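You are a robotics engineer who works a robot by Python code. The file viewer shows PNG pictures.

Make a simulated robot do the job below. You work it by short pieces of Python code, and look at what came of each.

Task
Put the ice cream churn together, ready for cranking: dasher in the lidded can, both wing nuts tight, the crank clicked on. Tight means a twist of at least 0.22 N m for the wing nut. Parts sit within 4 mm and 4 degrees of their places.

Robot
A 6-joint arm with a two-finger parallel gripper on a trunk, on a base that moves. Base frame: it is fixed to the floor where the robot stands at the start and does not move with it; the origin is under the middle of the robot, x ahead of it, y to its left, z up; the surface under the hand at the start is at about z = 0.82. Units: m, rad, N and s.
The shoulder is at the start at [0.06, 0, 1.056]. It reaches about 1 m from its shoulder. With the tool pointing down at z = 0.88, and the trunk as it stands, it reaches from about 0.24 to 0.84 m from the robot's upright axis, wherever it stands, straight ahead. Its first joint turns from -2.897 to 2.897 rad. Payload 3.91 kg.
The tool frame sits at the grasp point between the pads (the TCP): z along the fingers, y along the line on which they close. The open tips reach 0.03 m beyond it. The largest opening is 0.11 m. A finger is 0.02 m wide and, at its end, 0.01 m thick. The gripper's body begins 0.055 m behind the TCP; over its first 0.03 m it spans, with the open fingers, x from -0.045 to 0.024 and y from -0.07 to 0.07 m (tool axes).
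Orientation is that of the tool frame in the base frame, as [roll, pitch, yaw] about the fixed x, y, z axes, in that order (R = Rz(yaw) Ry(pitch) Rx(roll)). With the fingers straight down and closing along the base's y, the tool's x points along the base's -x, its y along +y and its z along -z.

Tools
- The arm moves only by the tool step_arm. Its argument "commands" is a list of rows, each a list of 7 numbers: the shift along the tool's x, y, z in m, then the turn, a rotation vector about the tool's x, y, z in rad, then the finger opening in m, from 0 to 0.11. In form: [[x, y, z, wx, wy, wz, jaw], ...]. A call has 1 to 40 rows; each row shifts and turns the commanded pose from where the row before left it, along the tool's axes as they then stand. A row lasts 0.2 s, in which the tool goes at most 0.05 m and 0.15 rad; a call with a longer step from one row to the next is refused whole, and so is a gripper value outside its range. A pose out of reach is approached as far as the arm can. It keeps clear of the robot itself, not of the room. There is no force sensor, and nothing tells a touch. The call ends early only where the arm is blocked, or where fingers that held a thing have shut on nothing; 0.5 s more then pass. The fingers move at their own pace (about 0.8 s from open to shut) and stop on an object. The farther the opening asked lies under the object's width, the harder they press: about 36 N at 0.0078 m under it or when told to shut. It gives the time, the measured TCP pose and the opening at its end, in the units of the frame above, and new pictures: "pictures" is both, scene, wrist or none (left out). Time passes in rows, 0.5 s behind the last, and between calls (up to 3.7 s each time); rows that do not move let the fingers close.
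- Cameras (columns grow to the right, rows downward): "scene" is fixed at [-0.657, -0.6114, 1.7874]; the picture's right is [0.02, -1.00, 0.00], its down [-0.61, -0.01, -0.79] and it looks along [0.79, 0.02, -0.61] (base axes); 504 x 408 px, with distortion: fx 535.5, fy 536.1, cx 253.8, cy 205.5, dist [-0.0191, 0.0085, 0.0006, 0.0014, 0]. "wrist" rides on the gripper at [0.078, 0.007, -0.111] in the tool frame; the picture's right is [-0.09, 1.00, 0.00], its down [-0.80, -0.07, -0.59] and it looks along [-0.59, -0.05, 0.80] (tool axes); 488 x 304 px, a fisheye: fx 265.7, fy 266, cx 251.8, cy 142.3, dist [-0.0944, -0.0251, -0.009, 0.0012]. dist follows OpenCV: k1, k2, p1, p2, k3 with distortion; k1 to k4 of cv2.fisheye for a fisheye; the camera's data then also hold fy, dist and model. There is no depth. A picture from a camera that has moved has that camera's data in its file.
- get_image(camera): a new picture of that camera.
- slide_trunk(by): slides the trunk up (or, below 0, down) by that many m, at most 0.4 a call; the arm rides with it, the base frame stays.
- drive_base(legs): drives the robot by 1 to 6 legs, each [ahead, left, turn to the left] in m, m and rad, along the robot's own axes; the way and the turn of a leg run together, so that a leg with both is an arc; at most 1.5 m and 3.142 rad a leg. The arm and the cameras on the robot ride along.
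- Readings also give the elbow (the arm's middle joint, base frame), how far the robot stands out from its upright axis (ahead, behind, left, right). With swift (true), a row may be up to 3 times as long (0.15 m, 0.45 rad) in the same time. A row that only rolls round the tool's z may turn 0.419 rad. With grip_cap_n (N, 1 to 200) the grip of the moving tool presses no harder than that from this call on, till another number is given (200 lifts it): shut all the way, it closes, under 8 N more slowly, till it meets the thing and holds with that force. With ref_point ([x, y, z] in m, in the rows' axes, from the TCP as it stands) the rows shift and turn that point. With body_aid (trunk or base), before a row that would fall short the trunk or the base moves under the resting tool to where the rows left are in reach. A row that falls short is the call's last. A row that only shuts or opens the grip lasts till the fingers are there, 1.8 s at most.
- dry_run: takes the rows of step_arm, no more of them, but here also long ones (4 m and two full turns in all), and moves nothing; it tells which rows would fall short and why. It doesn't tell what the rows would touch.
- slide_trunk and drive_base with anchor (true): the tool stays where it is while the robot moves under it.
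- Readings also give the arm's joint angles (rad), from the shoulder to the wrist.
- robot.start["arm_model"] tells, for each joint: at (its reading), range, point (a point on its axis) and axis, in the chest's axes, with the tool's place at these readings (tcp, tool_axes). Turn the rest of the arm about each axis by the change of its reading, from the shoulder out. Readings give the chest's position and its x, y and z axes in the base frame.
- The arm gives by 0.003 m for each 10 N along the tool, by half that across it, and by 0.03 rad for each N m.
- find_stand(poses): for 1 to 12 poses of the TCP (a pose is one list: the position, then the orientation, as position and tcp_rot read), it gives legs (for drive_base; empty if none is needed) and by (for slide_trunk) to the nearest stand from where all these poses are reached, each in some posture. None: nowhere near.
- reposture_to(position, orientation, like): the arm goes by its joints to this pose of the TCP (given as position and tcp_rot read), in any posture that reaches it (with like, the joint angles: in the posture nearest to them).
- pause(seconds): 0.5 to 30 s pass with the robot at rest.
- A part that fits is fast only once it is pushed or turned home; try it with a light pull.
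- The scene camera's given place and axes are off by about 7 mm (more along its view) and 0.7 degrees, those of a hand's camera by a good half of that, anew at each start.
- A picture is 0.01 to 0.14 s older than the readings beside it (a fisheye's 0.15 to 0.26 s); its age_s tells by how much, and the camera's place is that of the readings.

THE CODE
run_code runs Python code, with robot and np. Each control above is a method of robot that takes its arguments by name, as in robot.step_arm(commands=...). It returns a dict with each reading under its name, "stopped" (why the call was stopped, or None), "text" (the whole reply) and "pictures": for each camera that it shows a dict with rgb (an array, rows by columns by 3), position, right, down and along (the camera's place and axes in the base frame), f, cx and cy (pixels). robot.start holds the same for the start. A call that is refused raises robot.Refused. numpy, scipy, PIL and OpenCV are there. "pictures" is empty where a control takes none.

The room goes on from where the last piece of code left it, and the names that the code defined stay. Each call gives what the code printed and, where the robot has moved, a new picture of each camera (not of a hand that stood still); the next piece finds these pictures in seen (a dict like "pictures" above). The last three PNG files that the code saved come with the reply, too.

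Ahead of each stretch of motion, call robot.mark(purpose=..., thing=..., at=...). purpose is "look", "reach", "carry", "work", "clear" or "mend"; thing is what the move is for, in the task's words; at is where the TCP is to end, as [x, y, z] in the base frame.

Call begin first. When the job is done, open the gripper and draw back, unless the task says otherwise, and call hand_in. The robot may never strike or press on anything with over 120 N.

Request:
begin()

```text
The code runs in /workdir/runs/start0.
time_s: 0.0
position: [0.1866, -0.3741, 1.182]
tcp_rot: [3.14, 0.0, 3.141]
gripper_width: 0.1101
joint angles: [1.077, 0.206, 0.0, 1.503, 0.0, 1.435, -1.077]
elbow: [0.0757, -0.0366, 1.487]
trunk travel left (down, up): [-0.471, 0.069]
robot x, y, heading: [0.0018, -0.0007, -0.0]
stands out: [0.293, 0.28, 0.28, 0.444]
chest position: [0.0004, -0.0014, 1.0552]
chest axes: [[1.0, 0.0, 0.0001], [0.0, 1.0, 0.0009], [-0.0001, -0.0009, 1.0]]
at 0 s; pictures: scene, wrist
```

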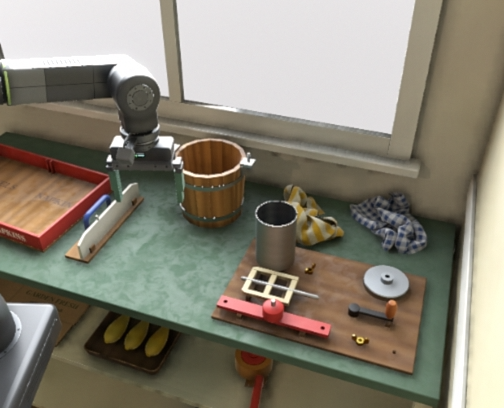

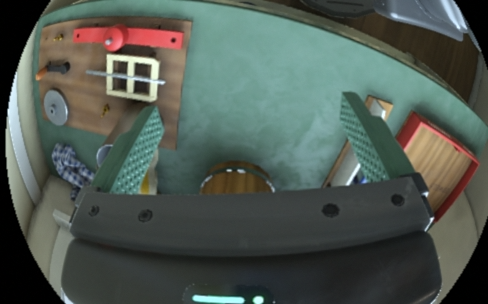

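```python
import numpy as np, cv2
from PIL import Image
s=robot.start
print(s.keys())
for k,v in s.items():
    if k not in('pictures',): print(k,v)
for c,p in s['pictures'].items():
    print(c,{k:v for k,v in p.items() if k!='rgb'})
im=s['pictures']['scene']['rgb']
Image.fromarray(im).crop((150,120,450,390)).resize((1500,1350),Image.LANCZOS).save('a.png')
im=s['pictures']['wrist']['rgb']
Image.fromarray(im).resize((1464,912),Image.LANCZOS).save('b.png')
```

```text
dict_keys(['stopped', 'text', 'time_s', 'position', 'tcp_rot', 'gripper_width', 'joint angles', 'elbow', 'trunk travel left (down, up)', 'robot x, y, heading', 'stands out', 'chest position', 'chest axes', 'pictures', 'arm_model'])
stopped None
text time_s: 0.0
position: [0.1866, -0.3741, 1.182]
tcp_rot: [3.14, 0.0, 3.141]
gripper_width: 0.1101
joint angles: [1.077, 0.206, 0.0, 1.503, 0.0, 1.435, -1.077]
elbow: [0.0757, -0.0366, 1.487]
trunk travel left (down, up): [-0.471, 0.069]
robot x, y, heading: [0.0018, -0.0007, -0.0]
stands out: [0.293, 0.28, 0.28, 0.444]
chest position: [0.0004, -0.0014, 1.0552]
chest axes: [[1.0, 0.0, 0.0001], [0.0, 1.0, 0.0009], [-0.0001, -0.0009, 1.0]]
time_s 0.0
position [0.1866, -0.3741, 1.182]
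tcp_rot [3.14, 0.0, 3.141]
gripper_width 0.1101
joint angles [1.077, 0.206, 0.0, 1.503, 0.0, 1.435, -1.077]
elbow [0.0757, -0.0366, 1.487]
trunk travel left (down, up) [-0.471, 0.069]
robot x, y, heading [0.0018, -0.0007, -0.0]
stands out [0.293, 0.28, 0.28, 0.444]
chest position [0.0004, -0.0014, 1.0552]
chest axes [[1.0, 0.0, 0.0001], [0.0, 1.0, 0.0009], [-0.0001, -0.0009, 1.0]]
arm_model {'at': [1.07687, 0.20525, 0.0, 1.50203, 0.0, 1.43431, -1.07687], 'range': [[-2.86234, 2.86234], [-1.46608, 2.05949], [0.0, 0.0], [0.03491, 2.6529], [-2.86234, 2.86234], [-2.00713, 2.00713], [-3.00197, 3.00197]], 'point': [[0.0601, 0.0008, -0.1799], [0.0601, 0.001, 0.0001], [0.0726, -0.022, 0.1264], [0.0785, -0.0327, 0.4313], [0.1294, -0.1272, 0.3662], [0.1871, -0.3717, 0.3331], [0.1871, -0.3717, 0.2631]], 'axis': [[-0.0001, -0.0009, -1.0], [0.8804, 0.4741, -0.0006], [0.0, 0.0, 0.0], [0.8804, 0.4741, -0.0006], [0.4697, -0.8724, -0.1353], [0.8804, 0.4742, -0.0006], [-0.0002, -0.001, -1.0]], 'slides': [False, False, False, False, False, False, False], 'tcp': [0.187, -0.3719, 0.1281], 'tool_axes': [[-1.0, -0.0001, 0.0002], [-0.0001, 1.0, -0.001], [-0.0002, -0.001, -1.0]]}
scene {'position': array([-0.657 , -0.6114,  1.7874]), 'right': array([ 0.021 , -0.9998,  0.    ]), 'down': array([-0.6085, -0.0128, -0.7934]), 'along': array([ 0.7933,  0.0167, -0.6087]), 'f': 535.5, 'cx': 253.8, 'cy': 205.5, 'fy': 536.1, 'dist': array([-0.0191,  0.0085,  0.0006,  0.0014,  0.    ]), 'model': 'radial', 'age_s': 0.03}
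wrist {'position': array([ 0.1079, -0.3666,  1.2941]), 'right': array([0.0887, 0.996 , 0.0011]), 'down': array([ 0.8012, -0.072 ,  0.594 ]), 'along': array([ 0.5916, -0.0519, -0.8045]), 'f': 265.7, 'cx': 251.8, 'cy': 142.3, 'fy': 266.0, 'dist': array([-0.0944, -0.0251, -0.009 ,  0.0012]), 'model': 'fisheye', 'age_s': 0.244}
at 0 s; pictures: a.png, b.png
```

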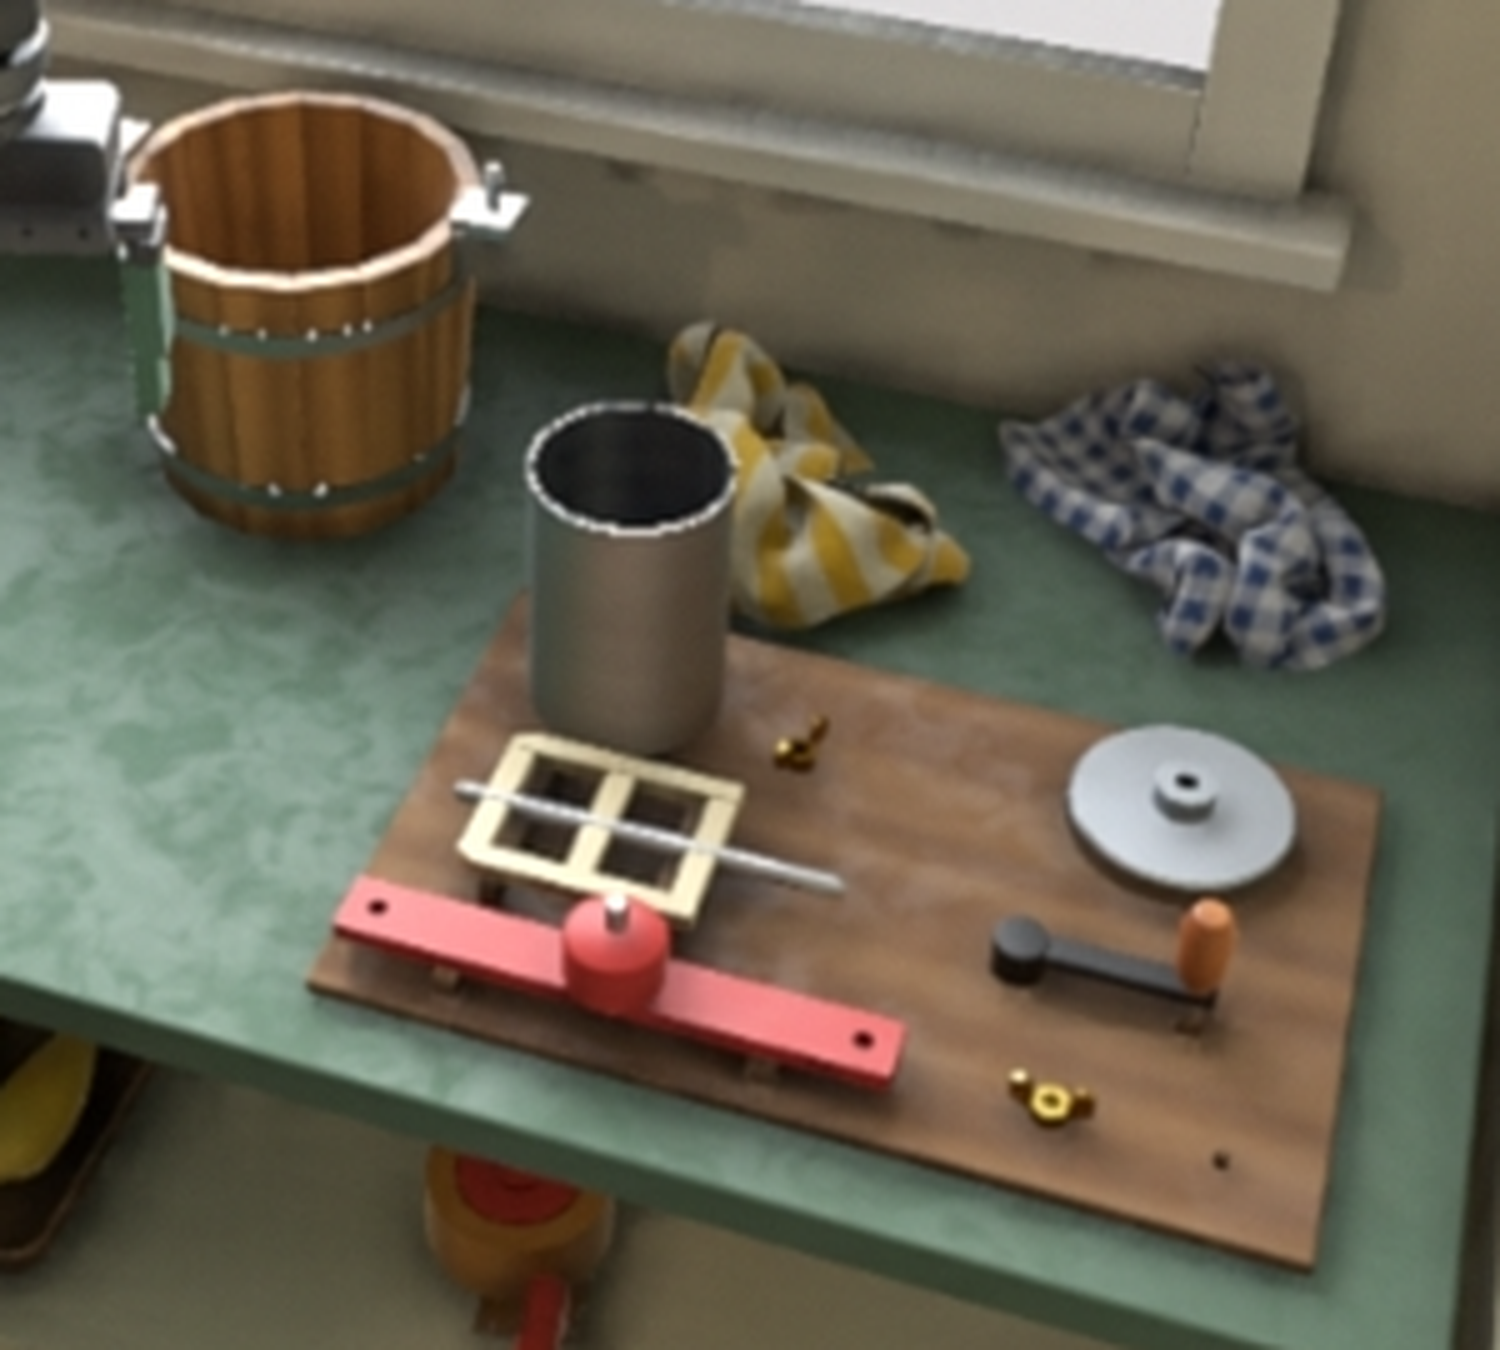

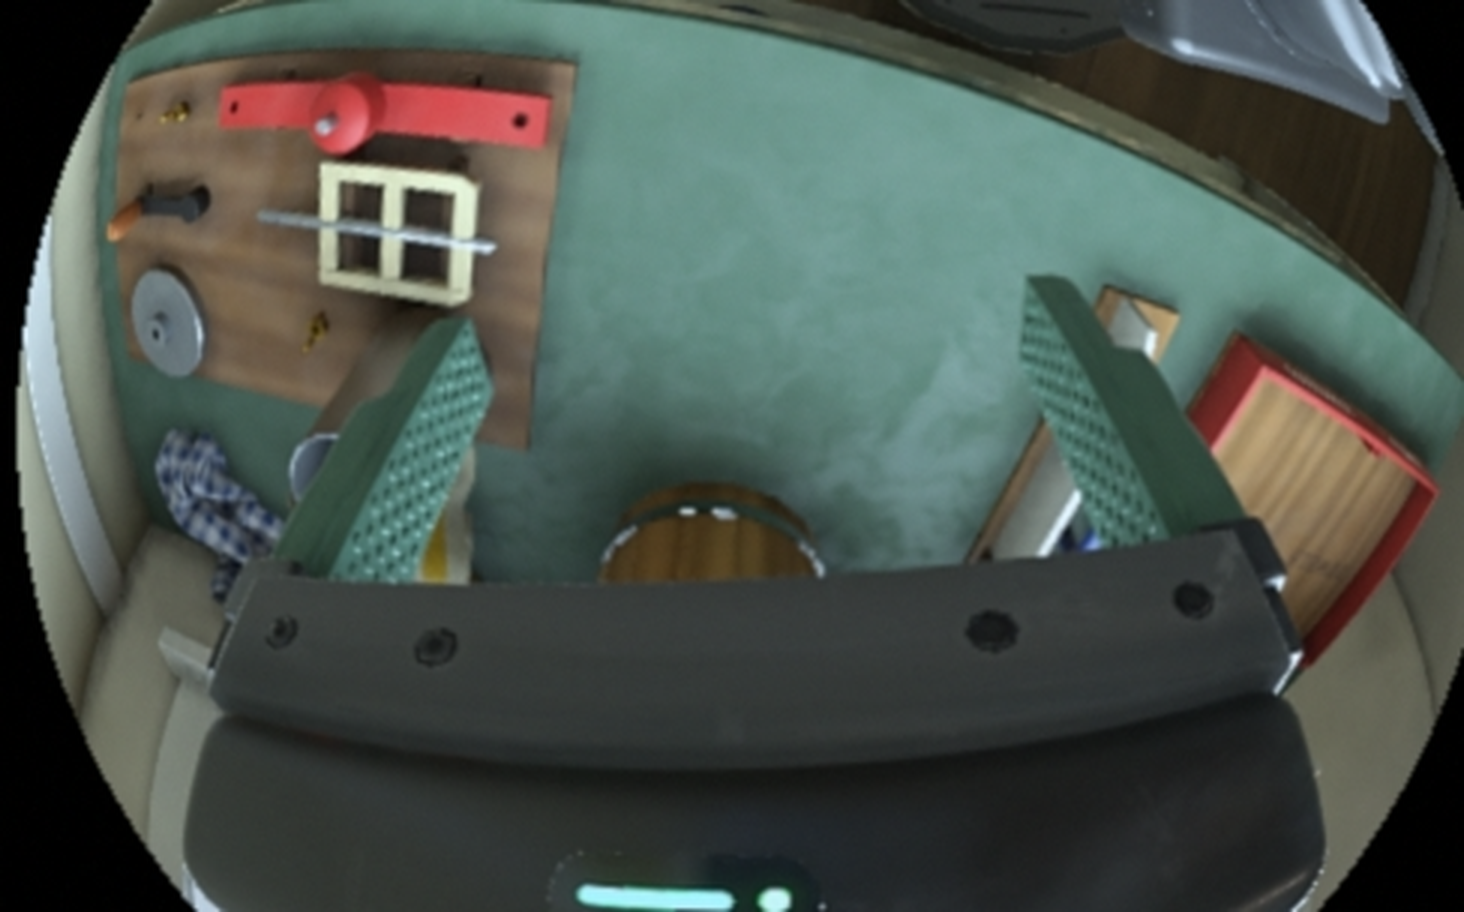

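```python
from scipy.spatial.transform import Rotation as Rot
from scipy.optimize import least_squares
np.set_printoptions(precision=4,suppress=True,linewidth=160)
def Kof(c): return np.array([[c['f'],0,c['cx']],[0,c['fy'],c['cy']],[0,0,1.]])
def Rof(c):
    M=np.array([c['right'],c['down'],c['along']],float).T
    U,_,V=np.linalg.svd(M); return U@V
def ray(c,u,v):
    p=np.array([[[u,v]]],float)
    if c['model']=='fisheye':
        x=(u-c['cx'])/c['f']; y=(v-c['cy'])/c['fy']; td=np.hypot(x,y); k=c['dist']; t=td
        for i in range(30):
            f=t*(1+k[0]*t**2+k[1]*t**4+k[2]*t**6+k[3]*t**8)-td
            t-=f/(1+3*k[0]*t**2+5*k[1]*t**4+7*k[2]*t**6+9*k[3]*t**8)
        d=np.array([np.sin(t)*x/max(td,1e-9),np.sin(t)*y/max(td,1e-9),np.cos(t)])
    else:
        q=cv2.undistortPoints(p,Kof(c),np.array(c['dist'],float))[0,0]; d=np.array([q[0],q[1],1.])
    d=Rof(c)@d; return d/np.linalg.norm(d)
def proj(c,P):
    P=np.atleast_2d(np.array(P,float)); Q=(P-c['position'])@Rof(c)
    if c['model']=='fisheye':
        r=np.hypot(Q[:,0],Q[:,1]); t=np.arctan2(r,Q[:,2]); k=c['dist']
        td=t*(1+k[0]*t**2+k[1]*t**4+k[2]*t**6+k[3]*t**8); r=np.maximum(r,1e-12)
        o=np.c_[c['cx']+c['f']*td*Q[:,0]/r,c['cy']+c['fy']*td*Q[:,1]/r]
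    else:
        o=cv2.projectPoints(Q.reshape(-1,1,3),np.zeros(3),np.zeros(3),Kof(c),np.array(c['dist'],float))[0].reshape(-1,2)
    return o
def onz(c,u,v,z):
    d=ray(c,u,v); return c['position']+d*(z-c['position'][2])/d[2]
def tri(obs):
    A=np.zeros((3,3));b=np.zeros(3)
    for c,u,v in obs:
        d=ray(c,u,v);M=np.eye(3)-np.outer(d,d);A+=M;b+=M@c['position']
    P=np.linalg.solve(A,b)
    return P,[np.round(proj(c,P)[0]-[u,v],1) for c,u,v in obs]
from PIL import ImageDraw
def crop(c,box,sc,fn,pts=None,grid=10,gain=1.0,lines=None):
    x0,y0,x1,y1=box
    a=c['rgb']
    if gain!=1.0: a=(255*(a/255.)**(1/gain)).astype(np.uint8)
    im=Image.fromarray(a).crop(box).resize(((x1-x0)*sc,(y1-y0)*sc),Image.BICUBIC)
    d=ImageDraw.Draw(im)
    T=lambda u,v:((u-x0+.5)*sc,(v-y0+.5)*sc)
    if grid:
        for u in range((x0//grid+1)*grid,x1,grid):
            X,_=T(u,0); d.line([X,0,X,8],fill=(255,255,0)); d.text((X+2,8),str(u),fill=(255,255,0))
        for v in range((y0//grid+1)*grid,y1,grid):
            _,Y=T(0,v); d.line([0,Y,8,Y],fill=(255,255,0)); d.text((10,Y-4),str(v),fill=(255,255,0))
        for u in range((x0//grid+1)*grid,x1,grid):
            for v in range((y0//grid+1)*grid,y1,grid):
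                X,Y=T(u,v); d.rectangle([X-.5,Y-.5,X+.5,Y+.5],fill=(0,255,255))
    if pts is not None:
        for u,v in proj(c,pts):
            X,Y=T(u,v); d.ellipse([X-2,Y-2,X+2,Y+2],fill=(255,0,255))
    if lines is not None:
        for L in lines:
            d.line([T(u,v) for u,v in proj(c,L)],fill=(0,255,0),width=1)
    im.save(fn)
S0=s['pictures']['scene'];W0=s['pictures']['wrist']
crop(S0,(205,255,345,350),10,'a.png')
crop(S0,(335,255,435,380),10,'b.png')
crop(W0,(30,10,200,160),8,'c.png')
```

```text
at 0 s; pictures: a.png, b.png, c.png
```

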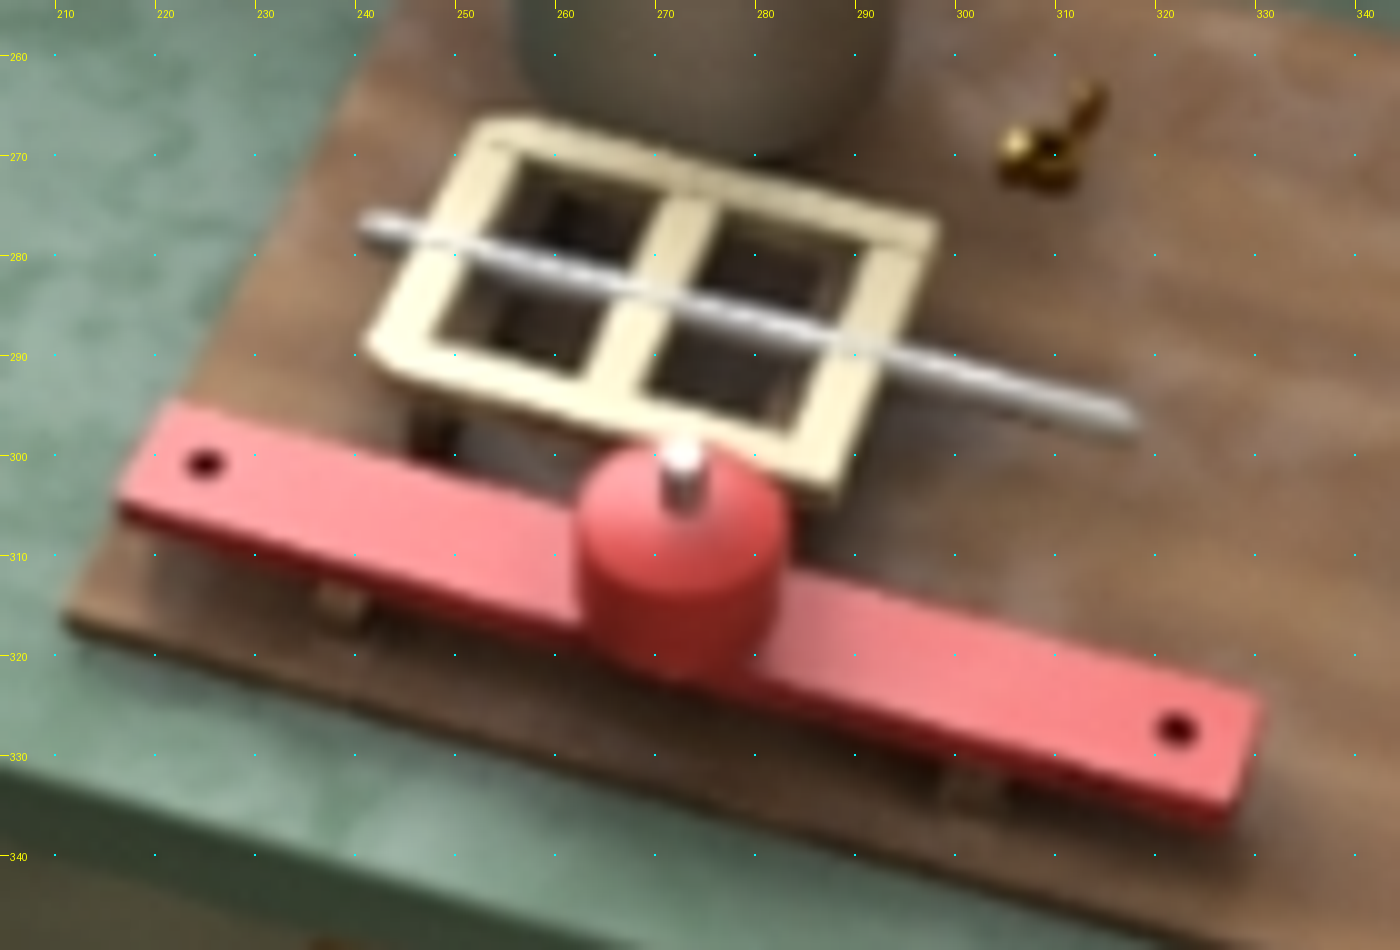

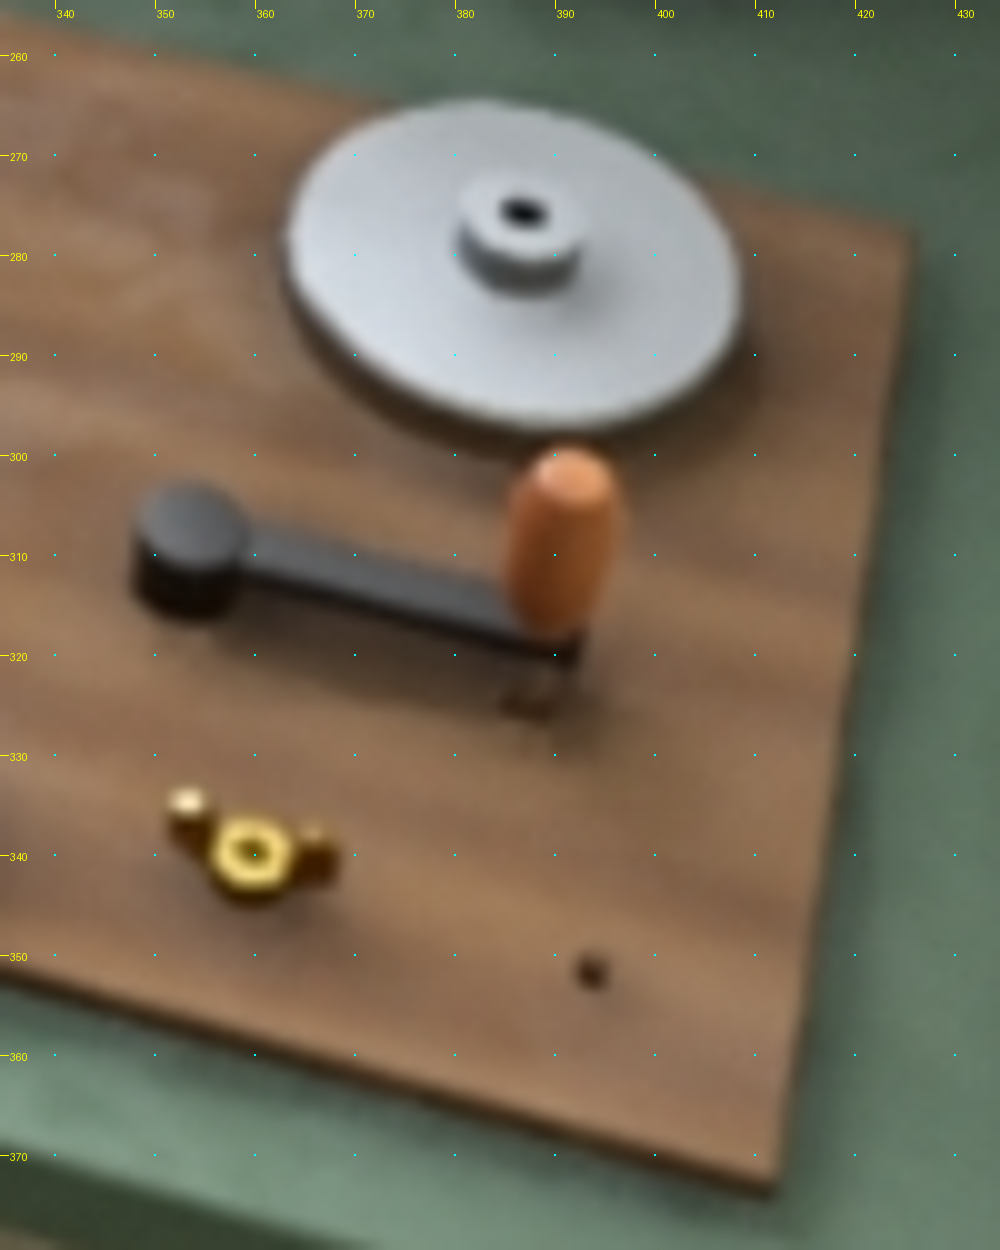

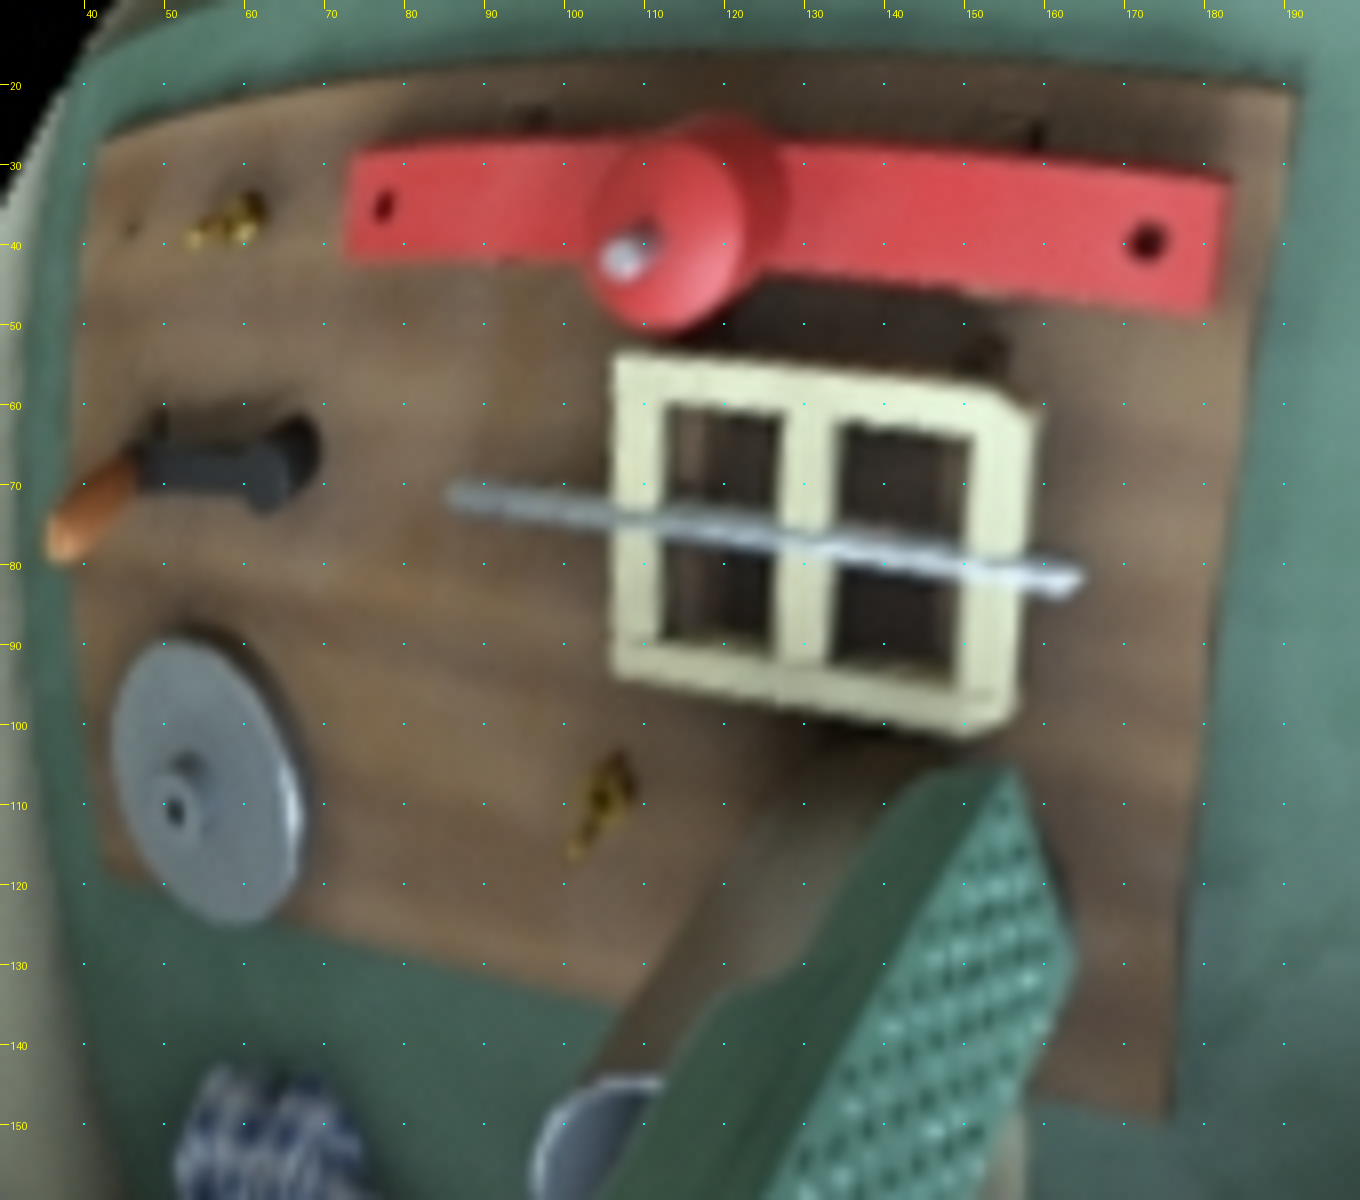

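```python
F0={'holeL':((225,300.9),(172.9,39.8)),'holeR':((322.2,327.5),(77.5,35.3)),'post':((272.7,300),(107.4,41.9)),
'dtip':((240.5,276.7),(165,81.8)),'dtop':((318,296.3),(85.5,71.3)),'lidhole':((386.9,275.8),(51.4,110.8)),
'nutA':((309.5,269.3),(104.8,109.5)),'nutB':((359.8,339.7),(59,36.8)),'knot':((393.6,351.8),(46,38)),
'bNL':((210.7,315.7),(191.5,21)),'bNR':((412.3,372.5),(42,27.5)),'bFR':((425.8,277.6),(42.5,119)),
'hub':((353.8,307),(62.3,69.5)),'knob':((391.8,302),(37,77)),'dc1':((298.5,276.5),(106,94)),'dc2':((288,304),(106,53.5))}
for k,(a,b) in F0.items():
    print(k,*tri([(S0,*a),(W0,*b)]))
crop(S0,(165,128,305,278),9,'a.png')
crop(W0,(185,145,290,205),10,'b.png')
```

```text
holeL [ 0.203  -0.5216  0.8401] [array([-1.6,  1.2]), array([-1.9,  1.7])]
holeR [ 0.1267 -0.7452  0.842 ] [array([-1.1,  1.3]), array([-1. ,  1.4])]
post [ 0.165  -0.6337  0.8871] [array([-1.2,  1.3]), array([-1.4,  1.7])]
dtip [ 0.2864 -0.5554  0.8368] [array([-1.2,  1.2]), array([-1.4,  1.7])]
dtop [ 0.2192 -0.7428  0.8429] [array([-0.9,  1.3]), array([-0.9,  1.5])]
lidhole [ 0.2871 -0.9177  0.8482] [array([-0.4,  0.8]), array([-0.3,  0.8])]
nutA [ 0.3297 -0.7316  0.8252] [array([-0.4,  0.8]), array([-0.4,  0.9])]
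nutB [ 0.1032 -0.8269  0.8302] [array([-1.2,  1.6]), array([-1. ,  1.5])]
knot [ 0.0778 -0.8982  0.8233] [array([-1. ,  1.4]), array([-0.8,  1.3])]
bNL [ 0.1766 -0.4879  0.8175] [array([-2.1,  1.2]), array([-2.5,  1.7])]
bNR [ 0.029  -0.9291  0.818 ] [array([-1.2,  1.7]), array([-0.8,  1.3])]
bFR [ 0.3156 -1.0262  0.8166] [array([-0.2,  0.5]), array([-0.1,  0.4])]
hub [ 0.1916 -0.825   0.8397] [array([-0.6,  0.9]), array([-0.5,  1. ])]
knob [ 0.1671 -0.9016  0.8846] [array([-0.6,  1.2]), array([-0.5,  1.1])]
dc1 [ 0.285  -0.7003  0.843 ] [array([-0.6,  1. ]), array([-0.7,  1.1])]
dc2 [ 0.1944 -0.6712  0.843 ] [array([-0.9,  1. ]), array([-0.9,  1.2])]
at 0 s; pictures: a.png, b.png
```

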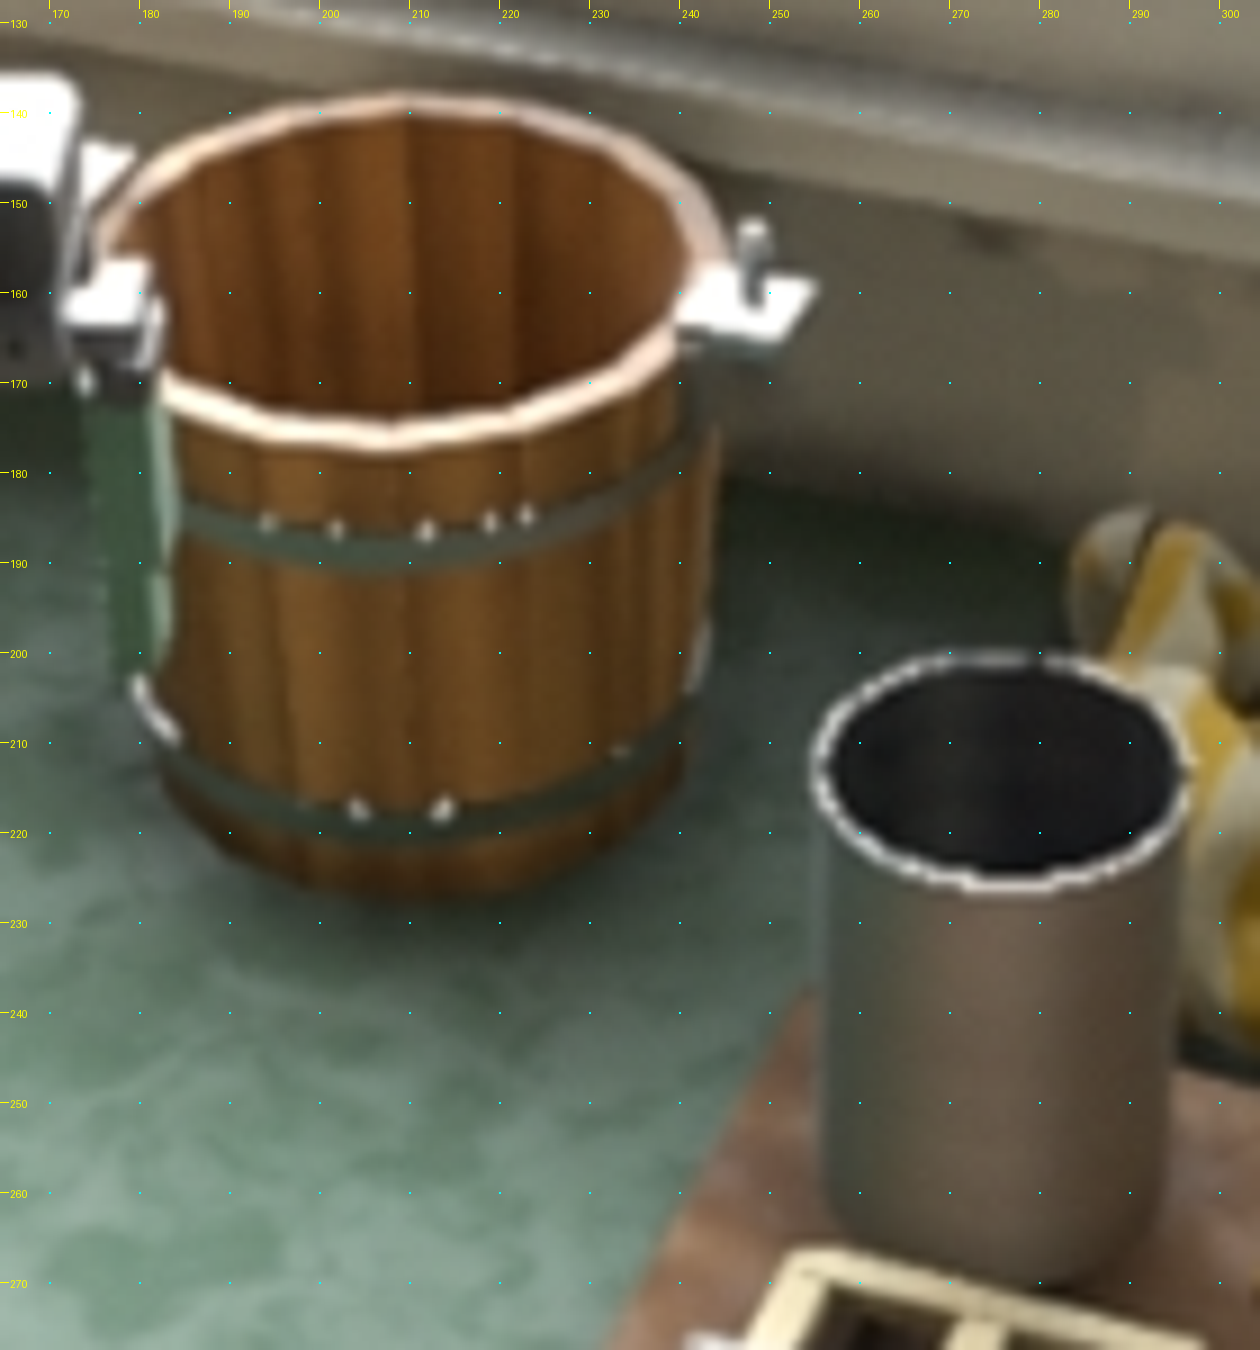

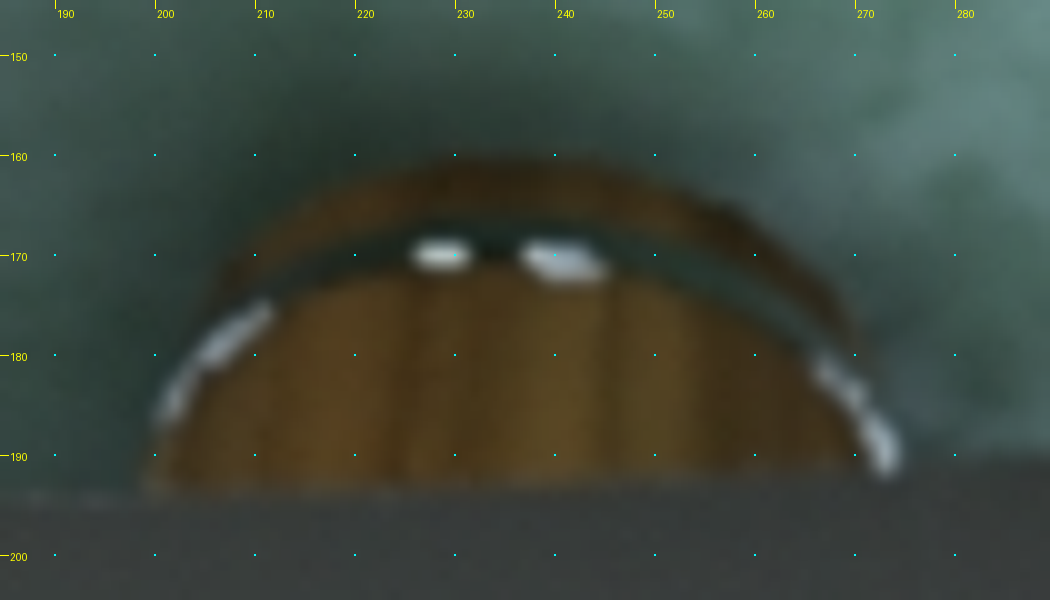

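```python
for uv in [(0,274),(100,301),(205,331.5),(335,369),(440,399)]: print('edge',onz(S0,*uv,0.81))
def circ(c,r,z,n=60):
    t=np.linspace(0,2*np.pi,n); return np.c_[c[0]+r*np.cos(t),c[1]+r*np.sin(t),np.full(n,z)]
def fitc(P):
    A=np.c_[2*P[:,0],2*P[:,1],np.ones(len(P))];x=np.linalg.lstsq(A,(P[:,:2]**2).sum(1),rcond=None)[0]
    r=np.sqrt(x[2]+x[0]**2+x[1]**2); return x[:2],r,np.std(np.linalg.norm(P[:,:2]-x[:2],axis=1))
canrim=[(255.3,212.5),(296.5,213.5),(276,200.6),(276,226),(260.5,204.5),(290,204),(262,222),(290.5,222.5)]
for z in (0.94,0.95,0.96,0.97,0.98):
    c,r,e=fitc(np.array([onz(S0,*p,z) for p in canrim]))
    print('can',z,c,r,[np.linalg.norm(onz(W0,*p,z)[:2]-c) for p in [(96.7,155),(100,148),(108,144.7)]])
print('canbase',fitc(np.array([onz(S0,*p,.817) for p in [(256,259),(260,265.5),(280,270),(288,267),(294,259.5)]])))
tub=[(175,154),(210,137.5),(206,177.8),(245,155),(233,142.5),(186,142.5),(223,175.7),(193,176.5),(235,170.7)]
for z in (0.97,0.98,0.99,1.0,1.01):
    print('tub',z,fitc(np.array([onz(S0,*p,z) for p in tub])),onz(S0,248,161.3,z))
print('tubbase',fitc(np.array([onz(S0,*p,.81) for p in [(182.5,215),(189,222),(198,226),(210,227.5),(222,226.3),(233,221),(240,214)]])))
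print('tubbaseW',fitc(np.array([onz(W0,*p,.81) for p in [(207,171),(214,165),(224,161),(234,159.7),(245,160.7),(258,165.5),(268,173.5)]])))
crop(S0,(0,230,260,408),5,'a.png',gain=1.5,grid=20)
crop(W0,(260,0,488,120),6,'b.png',gain=1.5,grid=20)
```

```text
edge [0.3131 0.0651 0.81  ]
edge [ 0.2269 -0.2174  0.81  ]
edge [ 0.1396 -0.4824  0.81  ]
edge [ 0.0444 -0.7709  0.81  ]
edge [-0.0237 -0.9783  0.81  ]
can 0.94 [ 0.418  -0.6455] 0.052403258356328565 [np.float64(0.07947083416016716), np.float64(0.07777844790003983), np.float64(0.07180300495140879)]
can 0.95 [ 0.4053 -0.6451] 0.051784857856489806 [np.float64(0.0688647102900111), np.float64(0.06808862622772517), np.float64(0.06413910408903999)]
can 0.96 [ 0.3926 -0.6447] 0.051166457356643685 [np.float64(0.05828288315412501), np.float64(0.058665091300620184), np.float64(0.05719095773615444)]
can 0.97 [ 0.3799 -0.6443] 0.05054805685680697 [np.float64(0.04774151148009671), np.float64(0.049659668796051146), np.float64(0.05125050673265567)]
can 0.98 [ 0.3672 -0.6439] 0.04992965635696888 [np.float64(0.037274933564895495), np.float64(0.041346466891971106), np.float64(0.04670386551529512)]
canbase (array([ 0.386 , -0.6451]), np.float64(0.050910269586797965), np.float64(0.0003376378020177312))
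tub 0.97 (array([ 0.6336, -0.4563]), np.float64(0.1047160404256036), np.float64(0.0024558609397625766)) [ 0.6118 -0.5684  0.97  ]
tub 0.98 (array([ 0.6178, -0.4582]), np.float64(0.10343495355961912), np.float64(0.002425816152146148)) [ 0.5963 -0.5689  0.98  ]
tub 0.99 (array([ 0.602 , -0.4601]), np.float64(0.10215386669363136), np.float64(0.0023957713645298027)) [ 0.5808 -0.5695  0.99  ]
tub 1.0 (array([ 0.5862, -0.462 ]), np.float64(0.10087277982765086), np.float64(0.0023657265769134184)) [ 0.5652 -0.57    1.    ]
tub 1.01 (array([ 0.5704, -0.4639]), np.float64(0.09959169296166291), np.float64(0.0023356817892970913)) [ 0.5497 -0.5705  1.01  ]
tubbase (array([ 0.6001, -0.4594]), np.float64(0.08906863636735694), np.float64(0.000593819427103502))
tubbaseW (array([ 0.603 , -0.4492]), np.float64(0.09138109235613888), np.float64(0.00032971330802061187))
at 0 s; pictures: a.png, b.png
```

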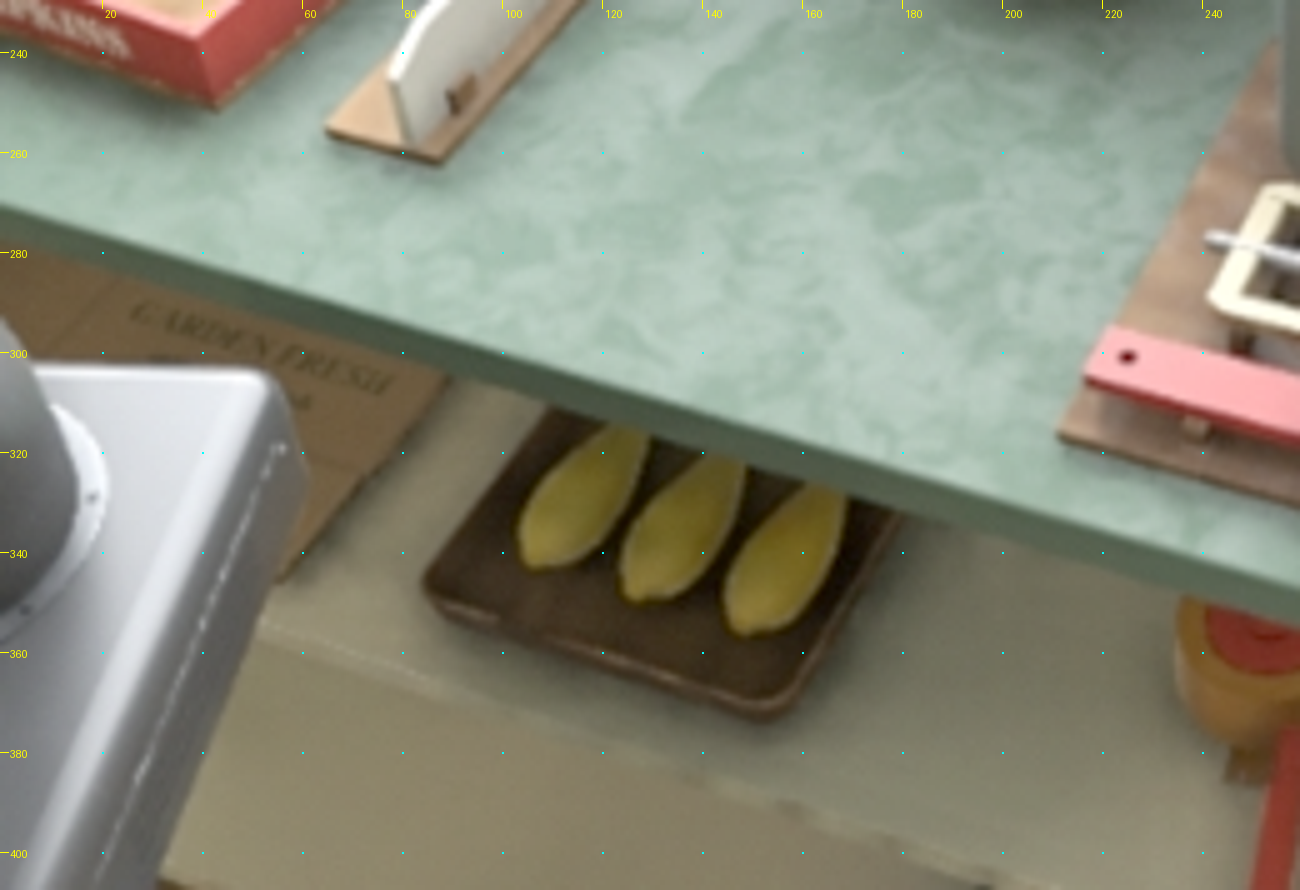

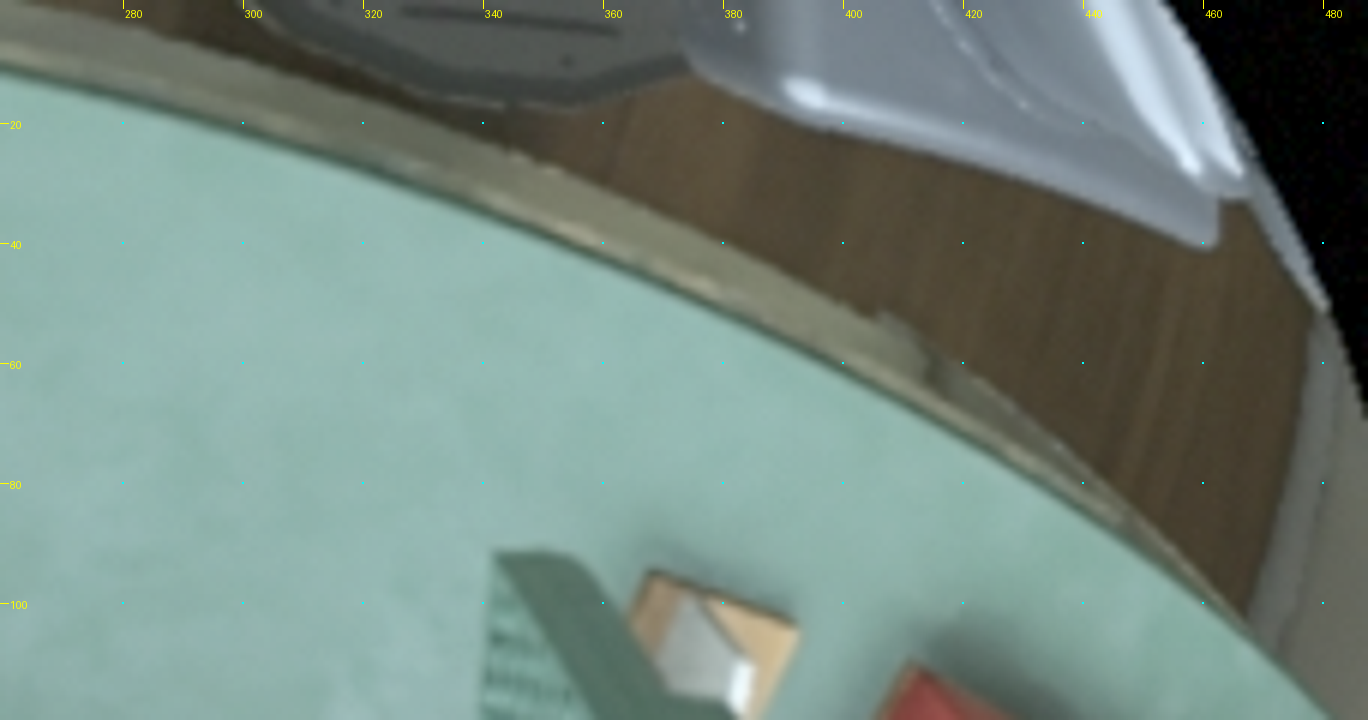

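```python
AM=s['arm_model']; q0=np.array(AM['at']); RNG=np.array(AM['range'])
def Rt(r): return Rot.from_euler('xyz',r['tcp_rot']).as_matrix()
def Rz(a): return Rot.from_euler('z',a).as_matrix()
def Ry(a): return Rot.from_euler('y',a).as_matrix()
def Rx(a): return Rot.from_euler('x',a).as_matrix()
RD=np.diag([-1.,1,-1])
def down(yaw): return Rz(yaw)@RD
def fk(q,cp,ca=np.eye(3)):
    R=np.eye(3);t=np.zeros(3)
    for i in range(7):
        a=np.array(AM['axis'][i]); 
        if not a.any(): continue
        Ri=Rot.from_rotvec(a/np.linalg.norm(a)*(q[i]-q0[i])).as_matrix(); p=np.array(AM['point'][i])
        t=t+R@(p-Ri@p); R=R@Ri
    C=np.array(ca).T
    return np.array(cp)+C@(R@np.array(AM['tcp'])+t), C@R@np.array(AM['tool_axes']).T
def ik(p,R,qi,cp,ca=np.eye(3)):
    idx=[0,1,3,4,5,6]
    def f(x):
        q=np.zeros(7);q[idx]=x;a,B=fk(q,cp,ca); return np.r_[a-p,.2*Rot.from_matrix(B@R.T).as_rotvec()]
    r=least_squares(f,np.array(qi)[idx],method='lm');q=np.zeros(7);q[idx]=r.x;return q,np.linalg.norm(r.fun)
TH=np.radians(-17.9); nT=np.array([np.cos(TH),np.sin(TH),0]); tT=np.array([np.sin(TH),-np.cos(TH),0])
# shelf edge from two planes
def plane(c,a,b):
    n=np.cross(ray(c,*a),ray(c,*b));n/=np.linalg.norm(n);return n,n@c['position']
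n1,d1=plane(S0,(55,336),(255,393));n2,d2=plane(W0,(302,3),(470,88))
for y in (-.2,-.6):
    P=np.linalg.solve(np.array([n1,n2,[0,1,0]]),[d1,d2,y]);print('shelf',P,P@nT)
print('handle',[ (onz(S0,253,407,z)@nT,onz(S0,253,407,z)@tT) for z in (.45,.55,.65)])
base=0.32*tT-0.01*nT;print(base)
cp=base+[0,0,1.055]
qi=np.array([.5,.5,0,1.5,0,1.2,-.5])
for name,p,R in [('can',[.385,-.645,.97],down(TH)),('overtub',[.6,-.455,1.2],down(TH)),('lid',[.287,-.918,.87],down(TH)),('frame',[.165,-.634,.88],down(TH)),
   ('dash',[.225,-.725,.86],down(TH-np.pi/2)@Ry(np.radians(50))),('dashup',[.6,-.455,1.22],down(TH)@Ry(np.radians(-40))),('dashup2',[.6,-.455,1.22],down(TH-np.pi/2)@Ry(np.radians(-40))),('dashdn',[.6,-.455,1.02],down(TH)@Ry(np.radians(-40)))]:
    print(name,*ik(np.array(p),R,qi,cp),R[:,2])
```

```text
shelf [ 0.1879 -0.2     0.6764] 0.24025055494607206
shelf [ 0.0712 -0.6     0.674 ] 0.25213256693540453
handle [(np.float64(0.34767215447008465), np.float64(0.5092050763493375)), (np.float64(0.28897977809083586), np.float64(0.5297324458780518)), (np.float64(0.230287401711587), np.float64(0.550259815406766))]
[-0.1079 -0.3014  0.    ]
can [ 0.5546  0.7694  0.      1.3274  0.0011  1.0453 -0.2426] 3.0206100359730575e-16 [ 0.  0. -1.]
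overtub [0.1368 0.8864 0.     0.4381 0.0011 1.8172 0.1759] 4.028921129344197e-16 [ 0.  0. -1.]
lid [ 0.9812  1.2066  0.      0.7458  0.0008  1.19   -0.669 ] 1.6945125975673822e-16 [ 0.  0. -1.]
frame [ 0.8377  0.7026  0.      1.8736  0.0014  0.566  -0.5264] 1.3032882637868582e-16 [ 0.  0. -1.]
dash [1.1088 1.1594 0.     1.0452 0.5671 1.6322 0.6   ] 1.6326795222953557e-16 [ 0.2354  0.729  -0.6428]
dashup [ 0.0958  0.5357  0.      1.1354 -0.194   0.7935  0.3047] 1.66416390051107e-16 [ 0.6117 -0.1976 -0.766 ]
dashup2 [-0.0298  0.9804  0.      0.4525 -0.6919  1.8955  1.7474] 2.024507310487654e-16 [-0.1976 -0.6117 -0.766 ]
dashdn [ 0.1075  0.7407  0.      1.4649 -0.4904  0.2798  0.6326] 2.4651816936820036e-16 [ 0.6117 -0.1976 -0.766 ]
at 0 s; pictures: none, as the robot has not moved
```

```python
base=0.30*tT-0.02*nT
robot.mark(purpose="reach",thing="can",at=[0.385,-0.645,0.97])
r=robot.drive_base(legs=[[float(base[0]),float(base[1]),0]])
print(r['text'])
```

```text
time_s: 2.4
position: [0.076, -0.6563, 1.1827]
tcp_rot: [3.14, 0.0, 3.141]
gripper_width: 0.1101
joint angles: [1.077, 0.206, 0.0, 1.501, 0.0, 1.435, -1.077]
elbow: [-0.0297, -0.3163, 1.487]
trunk travel left (down, up): [-0.471, 0.069]
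robot x, y, heading: [-0.1117, -0.2831, 0.004]
stands out: [0.293, 0.28, 0.28, 0.445]
chest position: [-0.1118, -0.2834, 1.0551]
chest axes: [[1.0, 0.0001, 0.0001], [-0.0001, 1.0, 0.0011], [-0.0001, -0.0011, 1.0]]
at 2 s; pictures: scene, wrist
```

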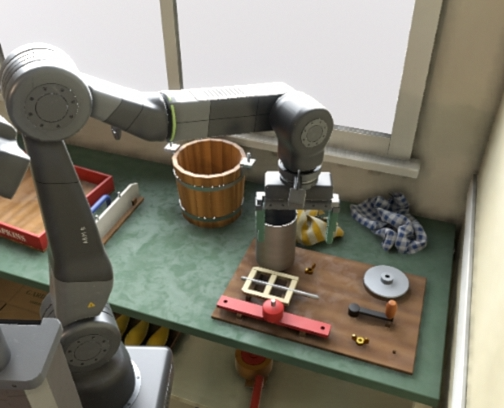

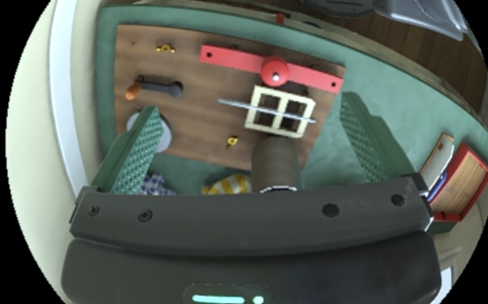

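```python
V={}
def snap(name,cams=('wrist','scene'),n=4):
    out=[]
    for cam in cams:
        ims=[]
        for i in range(n):
            g=robot.get_image(camera=cam); ims.append(g['pictures'][cam]['rgb'].astype(float))
        c=dict(g['pictures'][cam]); c['rgb']=np.mean(ims,0).round().astype(np.uint8)
        c['p']=np.array(last['position']);c['R']=Rt(last);c['w']=last['gripper_width'];c['cam']=cam
        c['noise']=np.std(ims,0).mean()
        V[cam[0].upper()+name]=c;out.append(c)
    return out
last=r
W1,S1=snap('1')
g=robot.get_image(camera='wrist');print(g['text'],g.keys())
print(W1['noise'],S1['noise'])
for c,nm in((W0,'W0'),(S0,'S0')):
    c['p']=np.array(s['position']);c['R']=Rt(s);c['w']=.11;c['cam']='wrist' if nm[0]=='W' else 'scene';V[nm]=c
for c in (W0,W1): print(c['R'].T@(c['position']-c['p']),'\n',c['R'].T@Rof(c))
crop(W1,(195,35,350,150),9,'a.png')
crop(W1,(105,15,250,165),8,'b.png')
crop(S1,(155,128,350,240),7,'c.png')
```

```text
taken dict_keys(['stopped', 'text', 'taken', 'pictures'])
3.898258598016677 0.6217614043668696
[ 0.0787  0.0076 -0.1121] 
 [[-0.0881 -0.8013 -0.5917]
 [ 0.9961 -0.0706 -0.0528]
 [ 0.0005 -0.5941  0.8044]]
[ 0.0775  0.0079 -0.1109] 
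 [[-0.0876 -0.8013 -0.5919]
 [ 0.9962 -0.0698 -0.0529]
 [ 0.0011 -0.5942  0.8043]]
at 2 s; pictures: a.png, b.png, c.png
```

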